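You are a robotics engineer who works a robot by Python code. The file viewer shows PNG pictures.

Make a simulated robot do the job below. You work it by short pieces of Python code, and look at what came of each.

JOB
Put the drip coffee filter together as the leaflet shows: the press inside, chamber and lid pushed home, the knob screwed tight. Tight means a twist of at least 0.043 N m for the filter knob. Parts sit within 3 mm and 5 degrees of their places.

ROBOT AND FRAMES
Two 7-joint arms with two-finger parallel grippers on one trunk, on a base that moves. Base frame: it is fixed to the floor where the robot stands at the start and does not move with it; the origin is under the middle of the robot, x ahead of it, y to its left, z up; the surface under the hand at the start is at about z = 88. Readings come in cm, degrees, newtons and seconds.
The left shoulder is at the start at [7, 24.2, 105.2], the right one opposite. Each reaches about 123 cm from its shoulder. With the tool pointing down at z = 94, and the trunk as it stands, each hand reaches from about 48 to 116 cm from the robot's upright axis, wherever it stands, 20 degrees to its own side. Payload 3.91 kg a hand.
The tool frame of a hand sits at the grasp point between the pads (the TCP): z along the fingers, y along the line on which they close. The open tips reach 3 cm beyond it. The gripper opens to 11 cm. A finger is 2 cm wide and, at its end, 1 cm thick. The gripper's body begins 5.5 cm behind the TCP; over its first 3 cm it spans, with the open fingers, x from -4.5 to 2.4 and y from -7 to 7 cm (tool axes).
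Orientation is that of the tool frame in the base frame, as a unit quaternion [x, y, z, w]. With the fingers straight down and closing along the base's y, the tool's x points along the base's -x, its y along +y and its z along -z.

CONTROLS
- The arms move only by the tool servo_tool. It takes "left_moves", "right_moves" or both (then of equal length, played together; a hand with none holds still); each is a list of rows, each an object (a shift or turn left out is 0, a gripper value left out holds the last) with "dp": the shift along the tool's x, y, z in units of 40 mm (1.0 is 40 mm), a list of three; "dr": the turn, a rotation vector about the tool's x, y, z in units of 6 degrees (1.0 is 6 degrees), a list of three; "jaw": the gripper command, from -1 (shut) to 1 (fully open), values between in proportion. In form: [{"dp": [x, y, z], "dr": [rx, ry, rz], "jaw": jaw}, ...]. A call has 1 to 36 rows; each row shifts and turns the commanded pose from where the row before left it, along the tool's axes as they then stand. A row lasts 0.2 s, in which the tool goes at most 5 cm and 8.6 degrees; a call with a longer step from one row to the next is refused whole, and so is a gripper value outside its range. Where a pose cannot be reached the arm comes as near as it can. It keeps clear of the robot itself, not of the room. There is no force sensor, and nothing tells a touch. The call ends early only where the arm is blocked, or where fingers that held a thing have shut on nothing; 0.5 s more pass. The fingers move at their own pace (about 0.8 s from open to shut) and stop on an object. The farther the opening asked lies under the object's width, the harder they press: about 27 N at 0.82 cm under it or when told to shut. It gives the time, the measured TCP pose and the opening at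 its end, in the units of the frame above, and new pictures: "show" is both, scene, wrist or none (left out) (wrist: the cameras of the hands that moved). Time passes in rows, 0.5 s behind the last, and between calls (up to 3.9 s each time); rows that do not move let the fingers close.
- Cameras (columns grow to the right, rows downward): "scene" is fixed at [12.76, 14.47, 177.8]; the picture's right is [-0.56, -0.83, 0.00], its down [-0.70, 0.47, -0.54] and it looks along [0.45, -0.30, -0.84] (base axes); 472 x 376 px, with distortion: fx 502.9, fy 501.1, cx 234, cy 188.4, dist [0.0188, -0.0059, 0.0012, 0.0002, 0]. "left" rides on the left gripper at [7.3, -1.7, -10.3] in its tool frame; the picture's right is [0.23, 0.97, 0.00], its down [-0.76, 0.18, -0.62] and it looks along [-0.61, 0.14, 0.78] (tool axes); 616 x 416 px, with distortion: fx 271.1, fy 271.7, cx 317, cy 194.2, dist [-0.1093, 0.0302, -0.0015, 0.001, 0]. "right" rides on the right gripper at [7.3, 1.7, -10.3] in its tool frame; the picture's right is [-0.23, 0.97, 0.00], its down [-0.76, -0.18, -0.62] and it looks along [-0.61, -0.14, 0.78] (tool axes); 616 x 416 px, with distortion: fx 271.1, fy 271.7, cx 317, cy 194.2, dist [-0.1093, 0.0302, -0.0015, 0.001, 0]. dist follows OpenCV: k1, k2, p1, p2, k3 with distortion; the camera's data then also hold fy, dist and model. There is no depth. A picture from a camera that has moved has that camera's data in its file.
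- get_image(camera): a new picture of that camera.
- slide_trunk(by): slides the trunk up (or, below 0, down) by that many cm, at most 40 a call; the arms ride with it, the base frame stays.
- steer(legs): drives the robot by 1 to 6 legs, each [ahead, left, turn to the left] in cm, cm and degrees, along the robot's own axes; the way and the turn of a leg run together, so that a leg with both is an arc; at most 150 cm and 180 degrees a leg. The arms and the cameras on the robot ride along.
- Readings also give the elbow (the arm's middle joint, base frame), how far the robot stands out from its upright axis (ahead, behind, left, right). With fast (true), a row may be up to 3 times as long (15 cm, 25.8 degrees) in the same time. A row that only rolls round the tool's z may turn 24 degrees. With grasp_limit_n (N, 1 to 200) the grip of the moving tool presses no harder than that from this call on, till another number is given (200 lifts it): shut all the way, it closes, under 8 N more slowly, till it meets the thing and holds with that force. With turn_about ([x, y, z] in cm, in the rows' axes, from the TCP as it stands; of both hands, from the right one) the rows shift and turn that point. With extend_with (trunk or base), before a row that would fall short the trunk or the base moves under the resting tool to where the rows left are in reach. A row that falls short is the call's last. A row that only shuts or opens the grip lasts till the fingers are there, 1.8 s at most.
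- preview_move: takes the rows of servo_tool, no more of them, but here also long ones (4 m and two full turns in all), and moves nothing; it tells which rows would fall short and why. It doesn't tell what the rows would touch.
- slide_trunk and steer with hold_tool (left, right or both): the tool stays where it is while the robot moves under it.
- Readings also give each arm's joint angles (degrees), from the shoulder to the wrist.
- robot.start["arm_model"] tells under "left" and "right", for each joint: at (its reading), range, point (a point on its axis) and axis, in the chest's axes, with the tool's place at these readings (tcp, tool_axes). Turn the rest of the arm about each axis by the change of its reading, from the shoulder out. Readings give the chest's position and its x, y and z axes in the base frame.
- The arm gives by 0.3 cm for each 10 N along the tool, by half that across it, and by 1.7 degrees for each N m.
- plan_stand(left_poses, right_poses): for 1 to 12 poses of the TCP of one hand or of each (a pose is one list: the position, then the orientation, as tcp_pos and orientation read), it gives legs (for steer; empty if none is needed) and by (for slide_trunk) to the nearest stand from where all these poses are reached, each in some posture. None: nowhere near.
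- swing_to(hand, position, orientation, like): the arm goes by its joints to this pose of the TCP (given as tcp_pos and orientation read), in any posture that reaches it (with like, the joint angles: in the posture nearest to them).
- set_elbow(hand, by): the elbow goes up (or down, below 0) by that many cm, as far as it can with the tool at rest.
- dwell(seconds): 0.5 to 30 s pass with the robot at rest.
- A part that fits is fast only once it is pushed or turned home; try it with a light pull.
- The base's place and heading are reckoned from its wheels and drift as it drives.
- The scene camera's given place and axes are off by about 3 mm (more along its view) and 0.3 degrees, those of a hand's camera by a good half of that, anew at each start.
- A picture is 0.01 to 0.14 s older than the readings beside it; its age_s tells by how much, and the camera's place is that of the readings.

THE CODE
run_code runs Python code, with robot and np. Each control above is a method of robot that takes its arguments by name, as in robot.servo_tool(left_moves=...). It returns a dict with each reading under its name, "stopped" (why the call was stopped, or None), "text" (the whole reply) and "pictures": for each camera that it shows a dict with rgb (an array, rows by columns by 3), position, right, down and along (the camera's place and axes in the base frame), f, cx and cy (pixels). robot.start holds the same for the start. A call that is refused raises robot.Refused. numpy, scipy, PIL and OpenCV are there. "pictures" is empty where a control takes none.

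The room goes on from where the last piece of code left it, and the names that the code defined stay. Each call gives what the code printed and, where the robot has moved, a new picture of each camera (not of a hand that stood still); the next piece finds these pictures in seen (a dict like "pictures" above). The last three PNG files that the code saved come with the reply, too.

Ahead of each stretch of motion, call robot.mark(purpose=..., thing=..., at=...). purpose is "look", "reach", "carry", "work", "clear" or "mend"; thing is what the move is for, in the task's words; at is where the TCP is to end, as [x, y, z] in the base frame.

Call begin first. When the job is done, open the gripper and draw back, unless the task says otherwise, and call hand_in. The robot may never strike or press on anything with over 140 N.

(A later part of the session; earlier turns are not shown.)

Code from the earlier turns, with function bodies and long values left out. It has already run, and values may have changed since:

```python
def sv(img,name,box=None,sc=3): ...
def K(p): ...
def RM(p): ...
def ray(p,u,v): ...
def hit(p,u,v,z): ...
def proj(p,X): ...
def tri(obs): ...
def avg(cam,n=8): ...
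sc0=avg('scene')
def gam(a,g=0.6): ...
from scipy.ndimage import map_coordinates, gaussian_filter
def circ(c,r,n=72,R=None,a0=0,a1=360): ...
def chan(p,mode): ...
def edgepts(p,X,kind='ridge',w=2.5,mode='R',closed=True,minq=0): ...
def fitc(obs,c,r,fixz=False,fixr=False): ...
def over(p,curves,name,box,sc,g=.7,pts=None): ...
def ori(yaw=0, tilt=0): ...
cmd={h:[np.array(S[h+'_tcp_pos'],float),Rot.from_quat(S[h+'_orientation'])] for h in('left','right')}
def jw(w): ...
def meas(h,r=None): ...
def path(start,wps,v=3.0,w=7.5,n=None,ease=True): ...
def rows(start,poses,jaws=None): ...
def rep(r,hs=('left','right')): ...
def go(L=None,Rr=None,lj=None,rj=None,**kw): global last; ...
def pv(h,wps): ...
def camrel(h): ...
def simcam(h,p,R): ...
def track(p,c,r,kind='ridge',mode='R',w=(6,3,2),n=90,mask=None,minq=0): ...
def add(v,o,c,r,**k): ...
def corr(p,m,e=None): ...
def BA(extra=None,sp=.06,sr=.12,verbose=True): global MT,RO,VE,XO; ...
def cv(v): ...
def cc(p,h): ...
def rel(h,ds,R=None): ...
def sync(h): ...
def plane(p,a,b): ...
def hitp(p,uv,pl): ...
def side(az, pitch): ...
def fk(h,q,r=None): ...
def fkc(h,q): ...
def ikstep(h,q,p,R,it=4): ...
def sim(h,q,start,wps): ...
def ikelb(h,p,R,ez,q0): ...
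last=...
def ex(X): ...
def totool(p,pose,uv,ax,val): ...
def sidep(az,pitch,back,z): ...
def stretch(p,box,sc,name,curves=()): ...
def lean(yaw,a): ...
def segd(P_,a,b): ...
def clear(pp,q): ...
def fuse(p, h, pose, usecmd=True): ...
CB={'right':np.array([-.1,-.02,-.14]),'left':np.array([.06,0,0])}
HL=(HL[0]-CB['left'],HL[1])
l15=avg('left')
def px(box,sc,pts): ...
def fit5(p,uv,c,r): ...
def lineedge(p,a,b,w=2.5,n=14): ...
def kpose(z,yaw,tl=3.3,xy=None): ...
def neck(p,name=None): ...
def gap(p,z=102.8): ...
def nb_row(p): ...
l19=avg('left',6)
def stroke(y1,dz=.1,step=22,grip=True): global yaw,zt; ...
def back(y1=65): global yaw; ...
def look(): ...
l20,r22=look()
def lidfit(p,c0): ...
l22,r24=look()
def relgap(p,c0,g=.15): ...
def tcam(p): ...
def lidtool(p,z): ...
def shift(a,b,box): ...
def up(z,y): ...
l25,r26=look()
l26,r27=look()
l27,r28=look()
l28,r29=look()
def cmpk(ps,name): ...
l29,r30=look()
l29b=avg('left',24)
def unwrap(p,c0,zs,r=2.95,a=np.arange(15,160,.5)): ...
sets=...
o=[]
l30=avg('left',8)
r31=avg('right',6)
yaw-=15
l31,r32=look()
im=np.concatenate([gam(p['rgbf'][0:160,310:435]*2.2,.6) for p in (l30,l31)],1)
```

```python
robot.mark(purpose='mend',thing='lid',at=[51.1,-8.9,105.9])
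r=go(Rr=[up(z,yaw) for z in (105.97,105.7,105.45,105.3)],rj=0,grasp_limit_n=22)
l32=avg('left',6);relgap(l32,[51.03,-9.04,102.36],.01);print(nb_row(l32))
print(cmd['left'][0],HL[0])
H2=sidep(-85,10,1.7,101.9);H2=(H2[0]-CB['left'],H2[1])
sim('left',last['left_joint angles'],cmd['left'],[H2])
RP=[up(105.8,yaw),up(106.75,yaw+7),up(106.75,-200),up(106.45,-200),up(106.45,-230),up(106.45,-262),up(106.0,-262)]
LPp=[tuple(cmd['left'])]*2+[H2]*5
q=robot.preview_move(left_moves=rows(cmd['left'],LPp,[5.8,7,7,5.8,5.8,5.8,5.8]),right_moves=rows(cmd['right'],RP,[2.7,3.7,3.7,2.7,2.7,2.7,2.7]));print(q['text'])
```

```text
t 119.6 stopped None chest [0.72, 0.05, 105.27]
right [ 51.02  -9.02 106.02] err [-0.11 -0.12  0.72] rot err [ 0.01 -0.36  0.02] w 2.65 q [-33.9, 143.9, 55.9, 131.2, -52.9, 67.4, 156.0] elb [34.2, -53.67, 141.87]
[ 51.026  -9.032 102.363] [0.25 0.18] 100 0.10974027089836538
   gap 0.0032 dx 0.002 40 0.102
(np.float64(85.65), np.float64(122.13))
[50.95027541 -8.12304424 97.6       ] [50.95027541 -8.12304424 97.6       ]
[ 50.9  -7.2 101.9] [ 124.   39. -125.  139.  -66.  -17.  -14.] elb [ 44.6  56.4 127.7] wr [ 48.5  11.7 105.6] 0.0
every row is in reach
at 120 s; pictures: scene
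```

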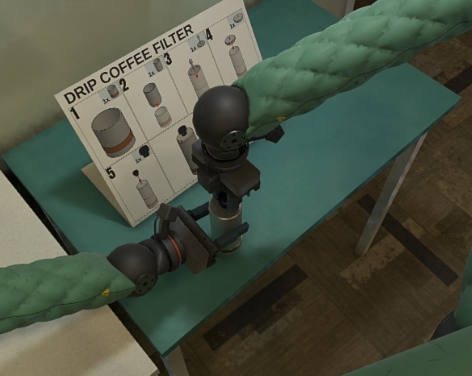

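```python
robot.mark(purpose='reach',thing='lid',at=[50.95,-7.2,101.9])
L0=tuple(cmd['left'])
lp=[L0,L0,L0]+path(cmd['left'],[H2],n=5)
rp=[up(105.8,yaw),up(105.8,yaw),up(106.3,yaw+3),up(106.75,yaw+10)]+[up(106.75,y) for y in np.linspace(yaw+10,-200,5)[1:]]
r=go(L=lp,Rr=rp,lj=[0]+[6.9]*7,rj=[0]+[3.7]*7);yaw=-200
l33=avg('left',6);cL2=fuse(l33,'left',meas('left'));stretch(cL2,(220,40,460,250),5,'a.png',[circ([51.03,-8.98,102.36],2.75),circ([51.03,-8.98,101.6],2.95)])
```

```text
t 122.4 stopped None chest [0.8, -0.01, 105.33]
left [ 50.93  -7.27 101.77] err [ 0.06 -0.04 -0.13] rot err [-0.01  0.02  0.07] w 6.85 q [123.6, 39.4, -125.4, 139.3, -65.4, -17.6, -15.2] elb [44.68, 56.14, 127.66]
right [ 51.15  -8.97 106.73] err [ 0.01 -0.06 -0.02] rot err [-0.25  0.04  0.42] w 3.73 q [-43.1, 139.7, 67.0, 130.6, -57.0, 75.9, 98.6] elb [37.83, -56.83, 136.09]
at 122 s; pictures: scene, right, left, a.png
```

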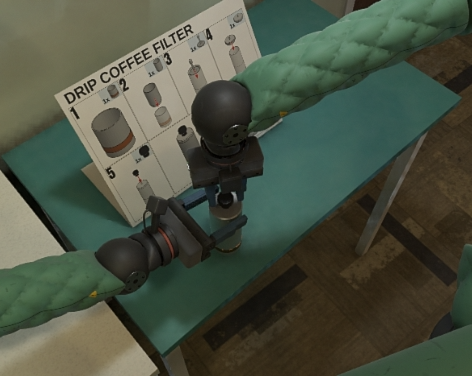

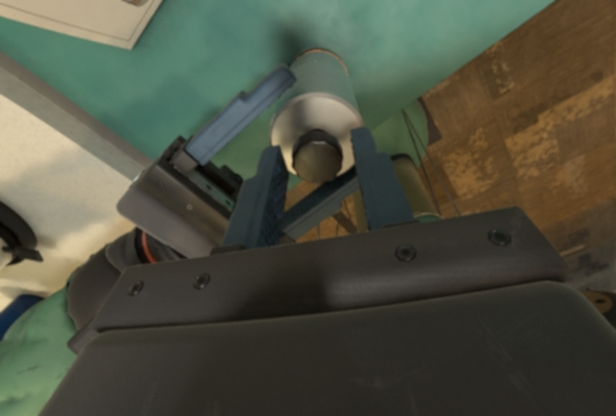

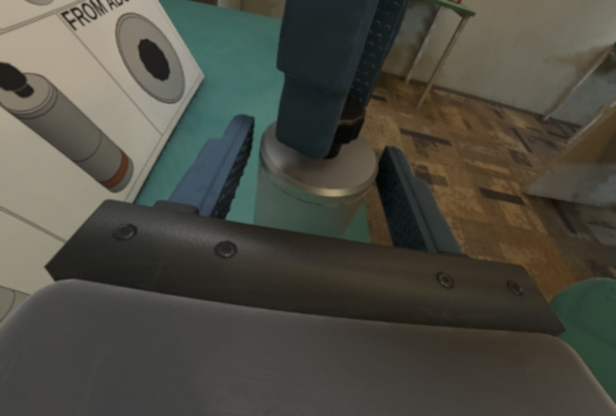

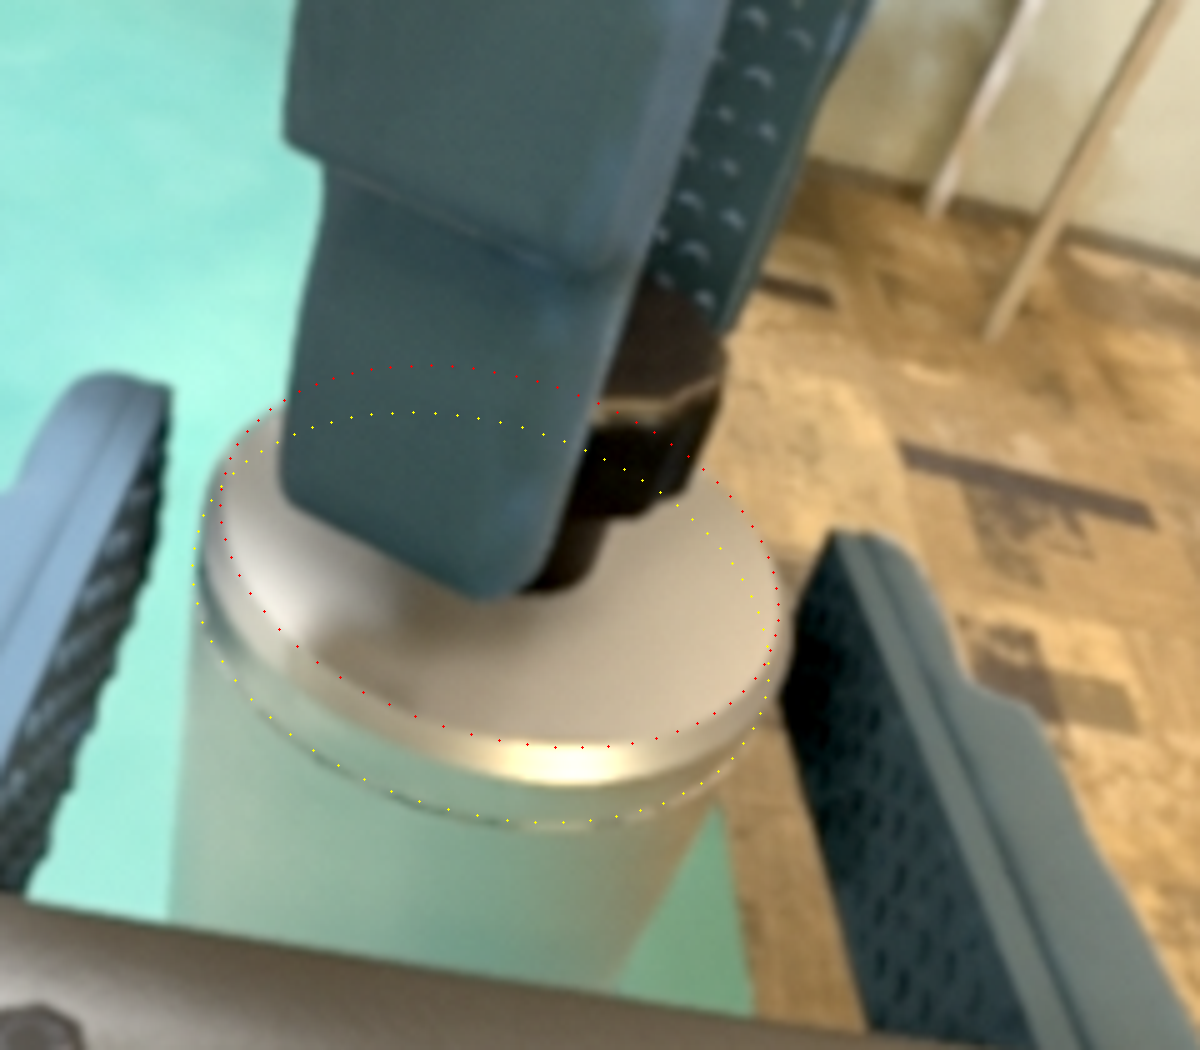

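```python
r=go(L=[tuple(cmd['left'])],lj=0,grasp_limit_n=200)
l34=avg('left',6);r33=avg('right',6);print(lidtool(r33,4.45)[:2])
robot.mark(purpose='work',thing='knob',at=[51.1,-8.9,106.6])
pp=[up(106.75,yaw),up(106.48,yaw-2)]+[up(106.48,y) for y in np.linspace(yaw-2,-245,7)[1:]]
r=go(Rr=pp,rj=0,grasp_limit_n=10);yaw=-245
l35=avg('left',8);r34=avg('right',8)
im=np.concatenate([gam(p['rgbf'][80:220,250:390]*1.8,.6) for p in (l34,l35)],1);sv(im,'a.png',None,5.5)
cmpk([r33,r34],'b.png')
```

```text
t 123.9 stopped None chest [0.81, 0.0, 105.33]
left [ 50.92  -7.25 101.75] err [ 0.05 -0.02 -0.15] rot err [-0.   -0.09 -0.06] w 5.8 q [123.5, 39.4, -125.4, 139.3, -65.3, -17.6, -15.3] elb [44.42, 56.21, 127.67]
(array([-0.133, -0.055,  4.489]), array([-0.123, -0.05 ,  4.45 ]))
t 126.9 stopped None chest [0.75, 0.02, 105.05]
right [ 51.01  -8.96 106.5 ] err [-0.13 -0.05  0.02] rot err [-0.43 -0.11  0.42] w 2.7 q [-36.6, 142.4, 59.5, 130.8, -53.8, 70.8, 140.1] elb [35.28, -54.77, 140.17]
at 127 s; pictures: scene, right, left, a.png, b.png
```

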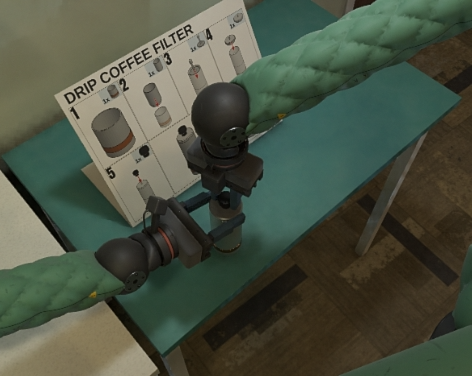

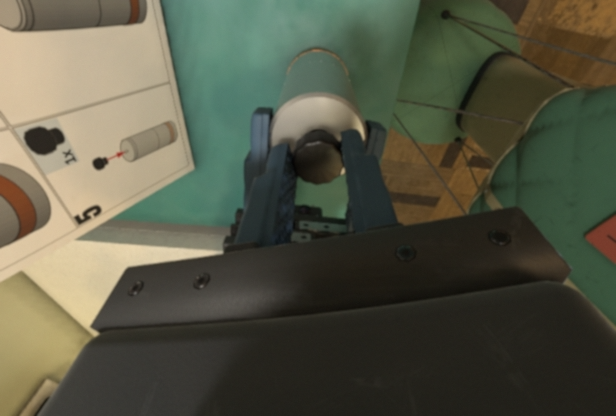

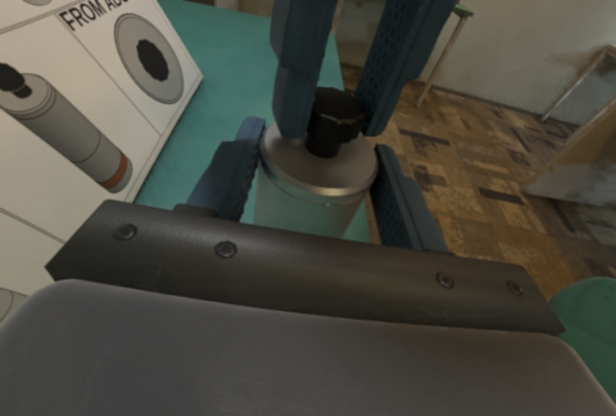

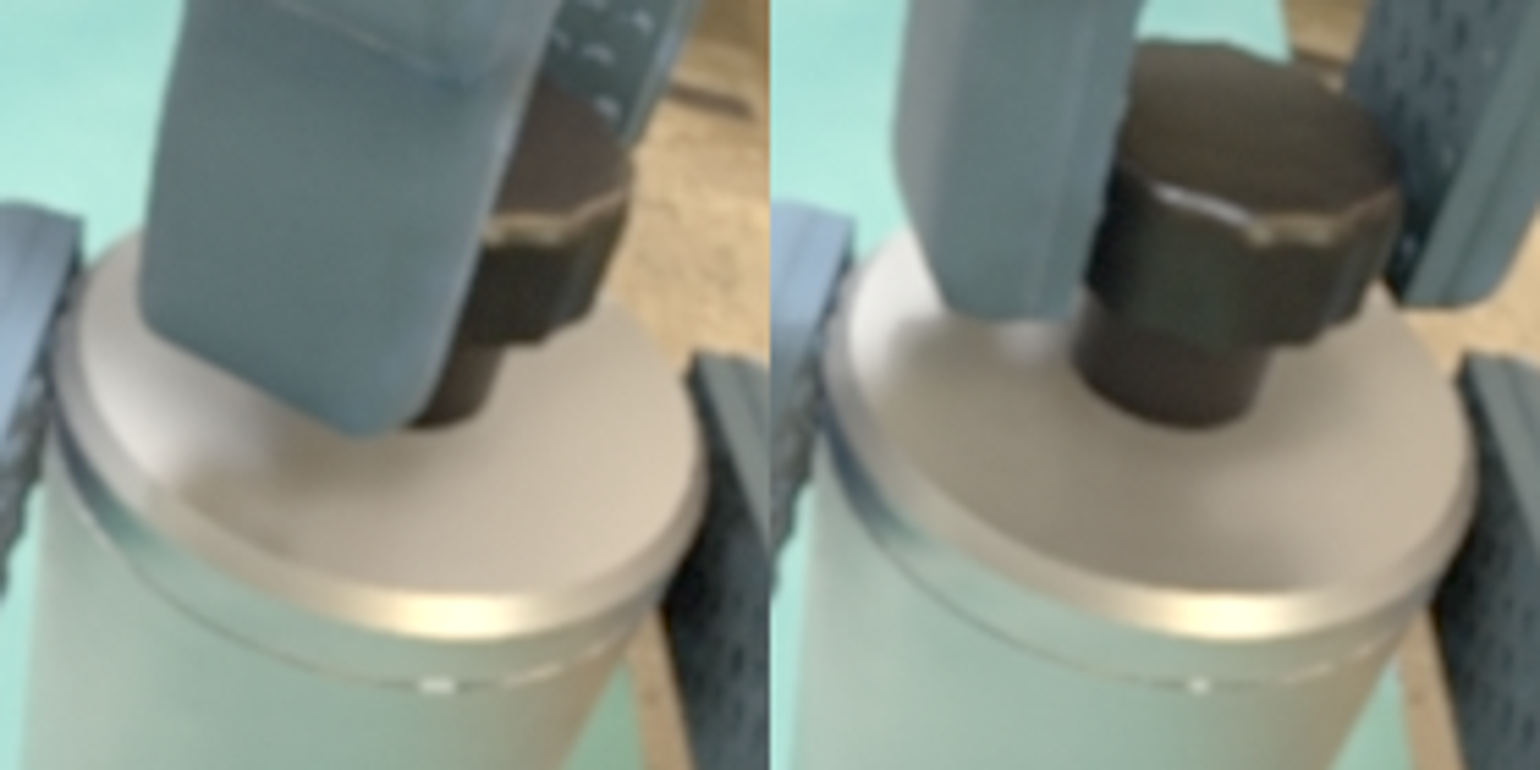

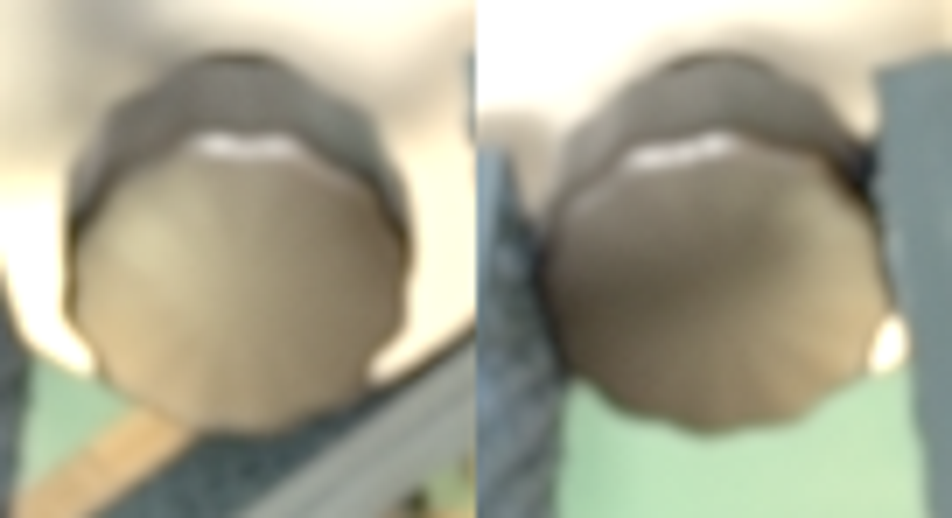

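```python
L0=tuple(cmd['left']);H3=(np.array([50.8,2.0,101.9]),side(-86,12))
sim('left',last['left_joint angles'],cmd['left'],[H3])
lp=[L0,L0,L0]+path(cmd['left'],[H3],n=6)
rp=[up(z,yaw) for z in (106.45,106.3,106.2,106.1,106.0,105.9,105.85,105.85,105.85)]
q=robot.preview_move(left_moves=rows(cmd['left'],lp),right_moves=rows(cmd['right'],rp));print(q['text'])
if 'every row' in q['text']:
    robot.mark(purpose='clear',thing='lid',at=[50.8,2.0,101.9])
    r=go(L=lp,Rr=rp,lj=[8,8,8,9,10,11,11,11,11],rj=0,grasp_limit_n=22)
    l36=avg('left',8);r35=avg('right',6);sc36=avg('scene',6)
    robot.mark(purpose='work',thing='knob',at=[51.1,-8.9,107.0])
    r=go(Rr=[up(z,yaw) for z in (106.3,106.65,106.9,107.1)])
    l37=avg('left',8);r36=avg('right',6);sc37=avg('scene',6)
    im=np.concatenate([gam(p['rgbf'][20:230,265:400]*1.4,.7) for p in (l36,l37)],1);sv(im,'a.png',None,5)
    im=np.concatenate([gam(p['rgbf'][185:265,200:255]*1.4,.7) for p in (sc36,sc37)],1);sv(im,'b.png',None,11)
```

```text
[ 50.8   2.  101.9] [ 81.  60. -78. 141. -74.  19. -16.] elb [ 37.3  69.2 101. ] wr [ 48.8  20.8 106.3] 0.0
every row is in reach
t 130.3 stopped None chest [0.71, 0.13, 105.2]
left [ 50.8    2.06 101.98] err [0.   0.06 0.08] rot err [-0.06  0.27 -0.05] w 10.95 q [129.2, 51.3, -132.4, 140.9, -112.1, -13.7, 27.7] elb [36.36, 64.92, 126.0]
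right [ 51.05  -8.92 106.47] err [-0.08 -0.02  0.62] rot err [ 0.02 -0.26 -0.25] w 2.66 q [-36.5, 142.3, 59.2, 130.8, -54.0, 70.2, 140.6] elb [34.98, -54.94, 140.24]
t 132.2 stopped None chest [0.8, 0.11, 105.12]
right [ 51.03  -8.92 107.15] err [-0.11 -0.    0.05] rot err [-0.08 -0.2  -0.25] w 2.66 q [-36.2, 142.1, 59.9, 130.5, -53.3, 71.1, 140.3] elb [34.81, -54.93, 139.81]
at 132 s; pictures: scene, right, left, a.png, b.png
```

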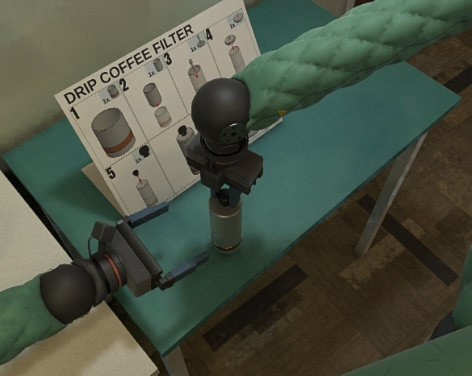

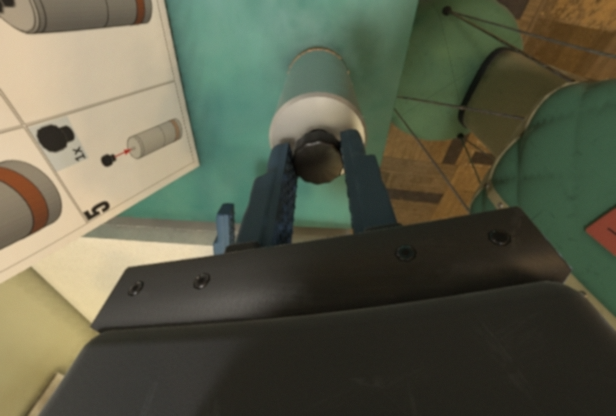

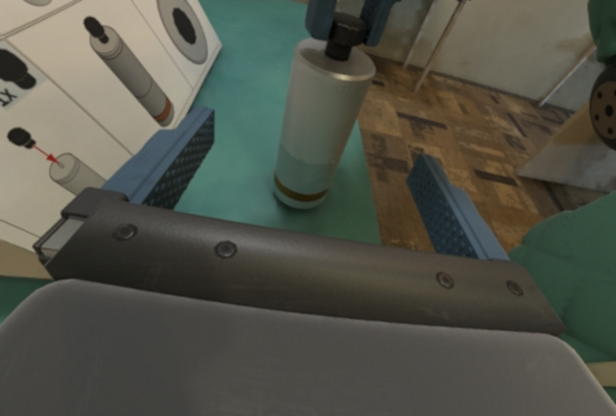

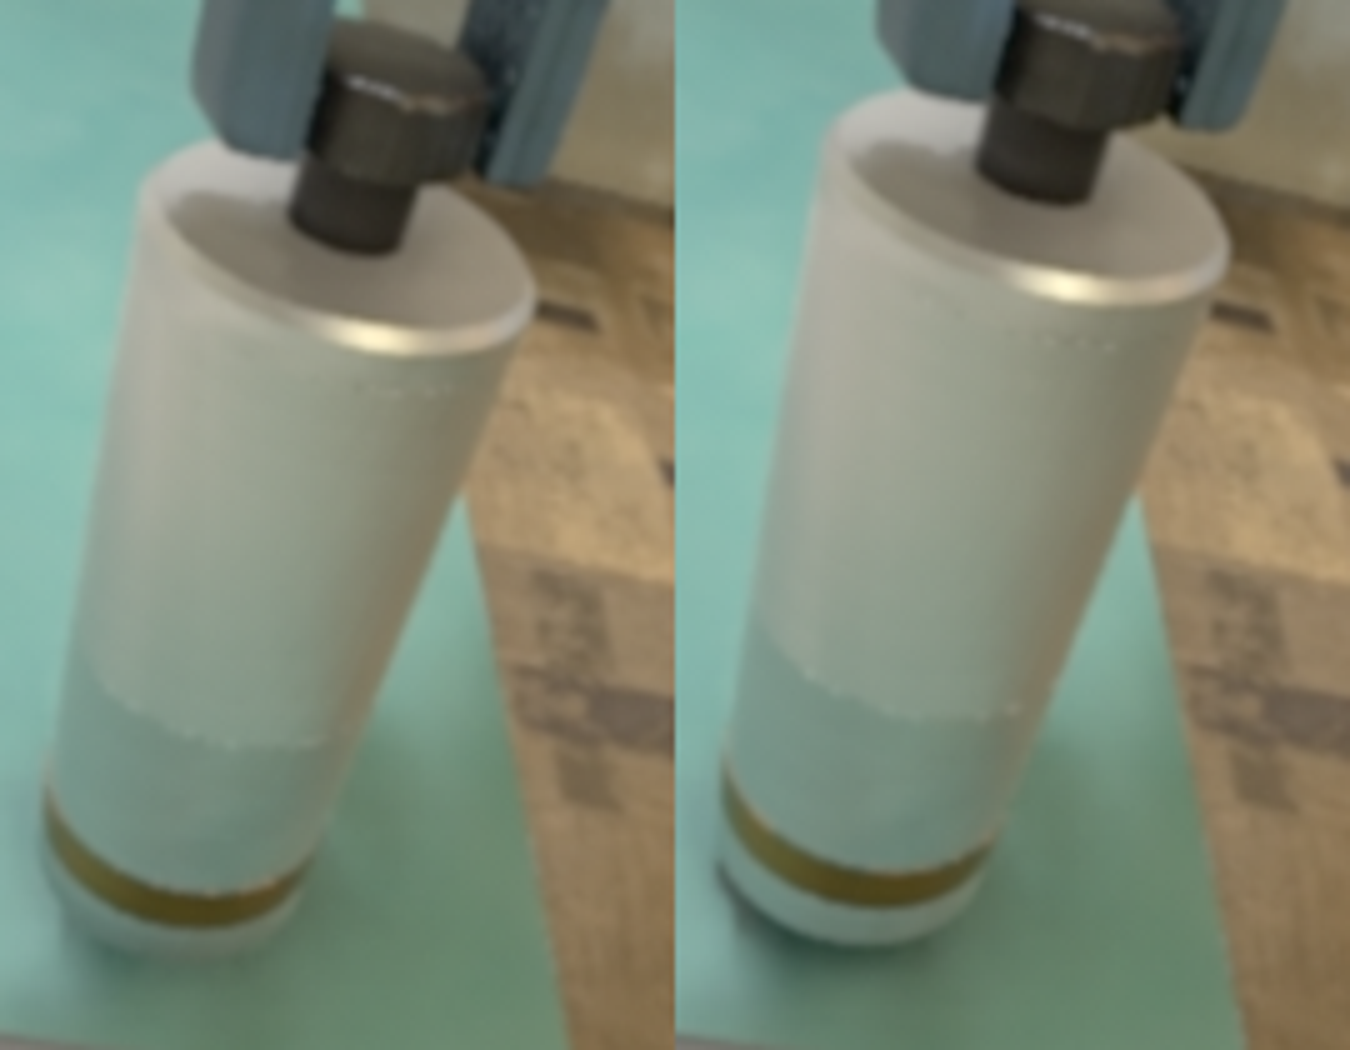

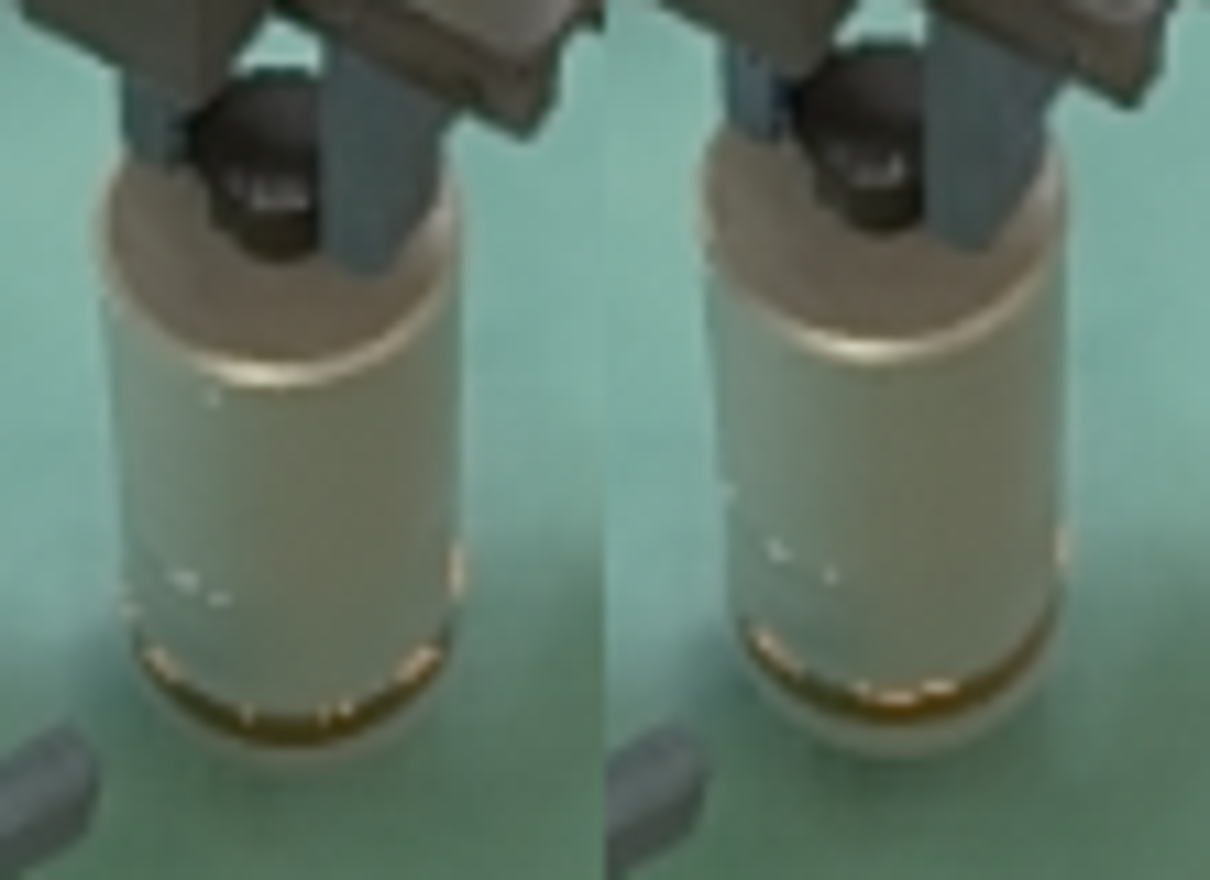

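```python
robot.mark(purpose='clear',thing='knob',at=[52,-19,119])
a=[up(z,yaw) for z in (106.8,106.55,106.3,106.3,106.3)]
b=path(a[-1],[([51.1,-9,111],a[-1][1]),([52,-19,119],a[-1][1])],v=2.8)
r=go(Rr=a+b,rj=[0,0,0,0,6]+list(np.minimum(11,7+np.arange(len(b)))))
l38=avg('left',8);sc38=avg('scene',6)
sv(gam(l38['rgbf'][10:230,255:400]*1.4,.7),'a.png',None,5)
sv(np.clip(abs(sc38['rgbf']-sc0['rgbf'])*3,0,255).astype(np.uint8),'b.png',None,2)
```

```text
t 136.4 stopped None chest [0.83, -0.03, 105.04]
right [ 51.87 -19.19 119.  ] err [-0.13 -0.19  0.  ] rot err [-0.11 -0.04 -0.25] w 11.0 q [-28.8, 130.9, 61.3, 124.2, -47.8, 87.5, 129.4] elb [27.08, -63.07, 137.25]
at 136 s; pictures: scene, right, a.png, b.png
```

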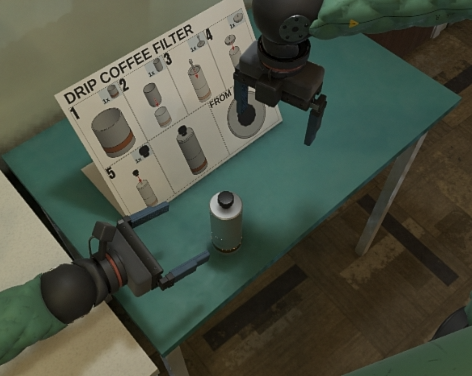

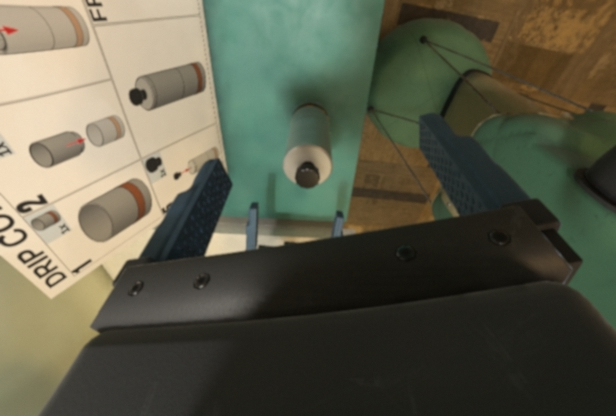

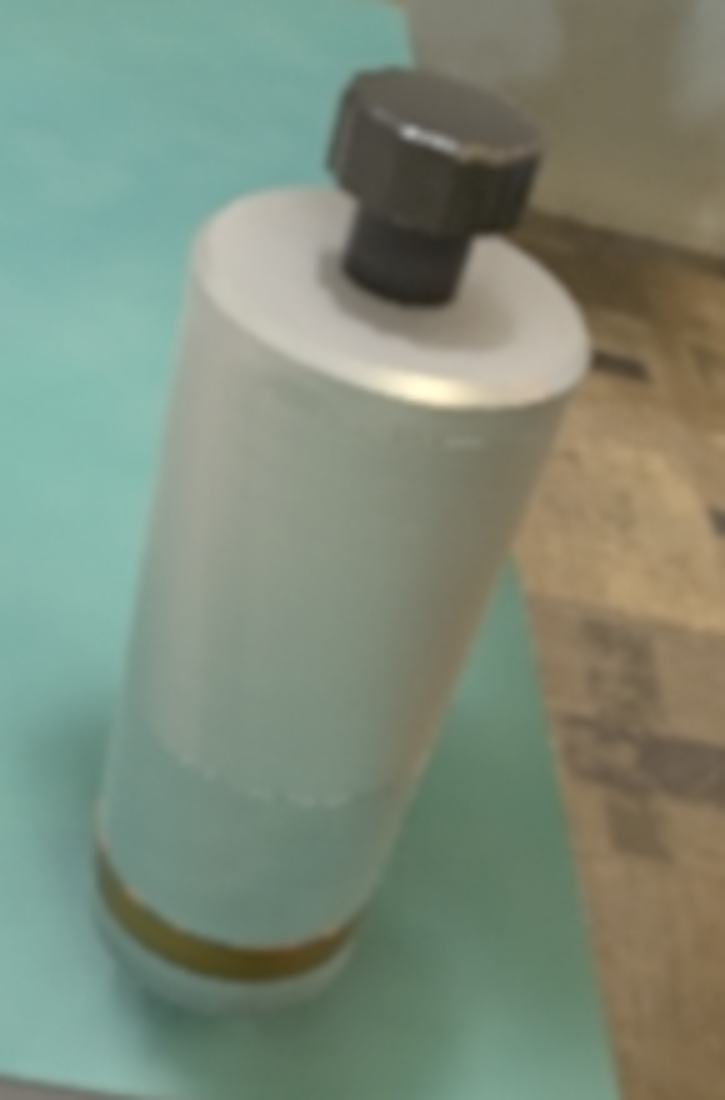

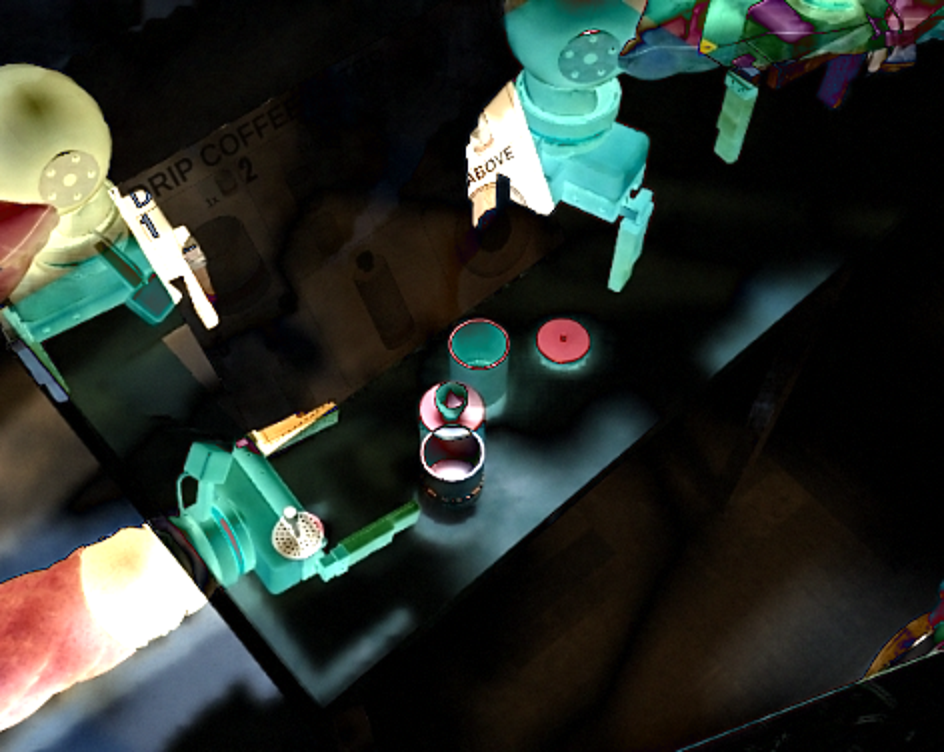

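Request:
hand_in()

```text
Handed in.
```

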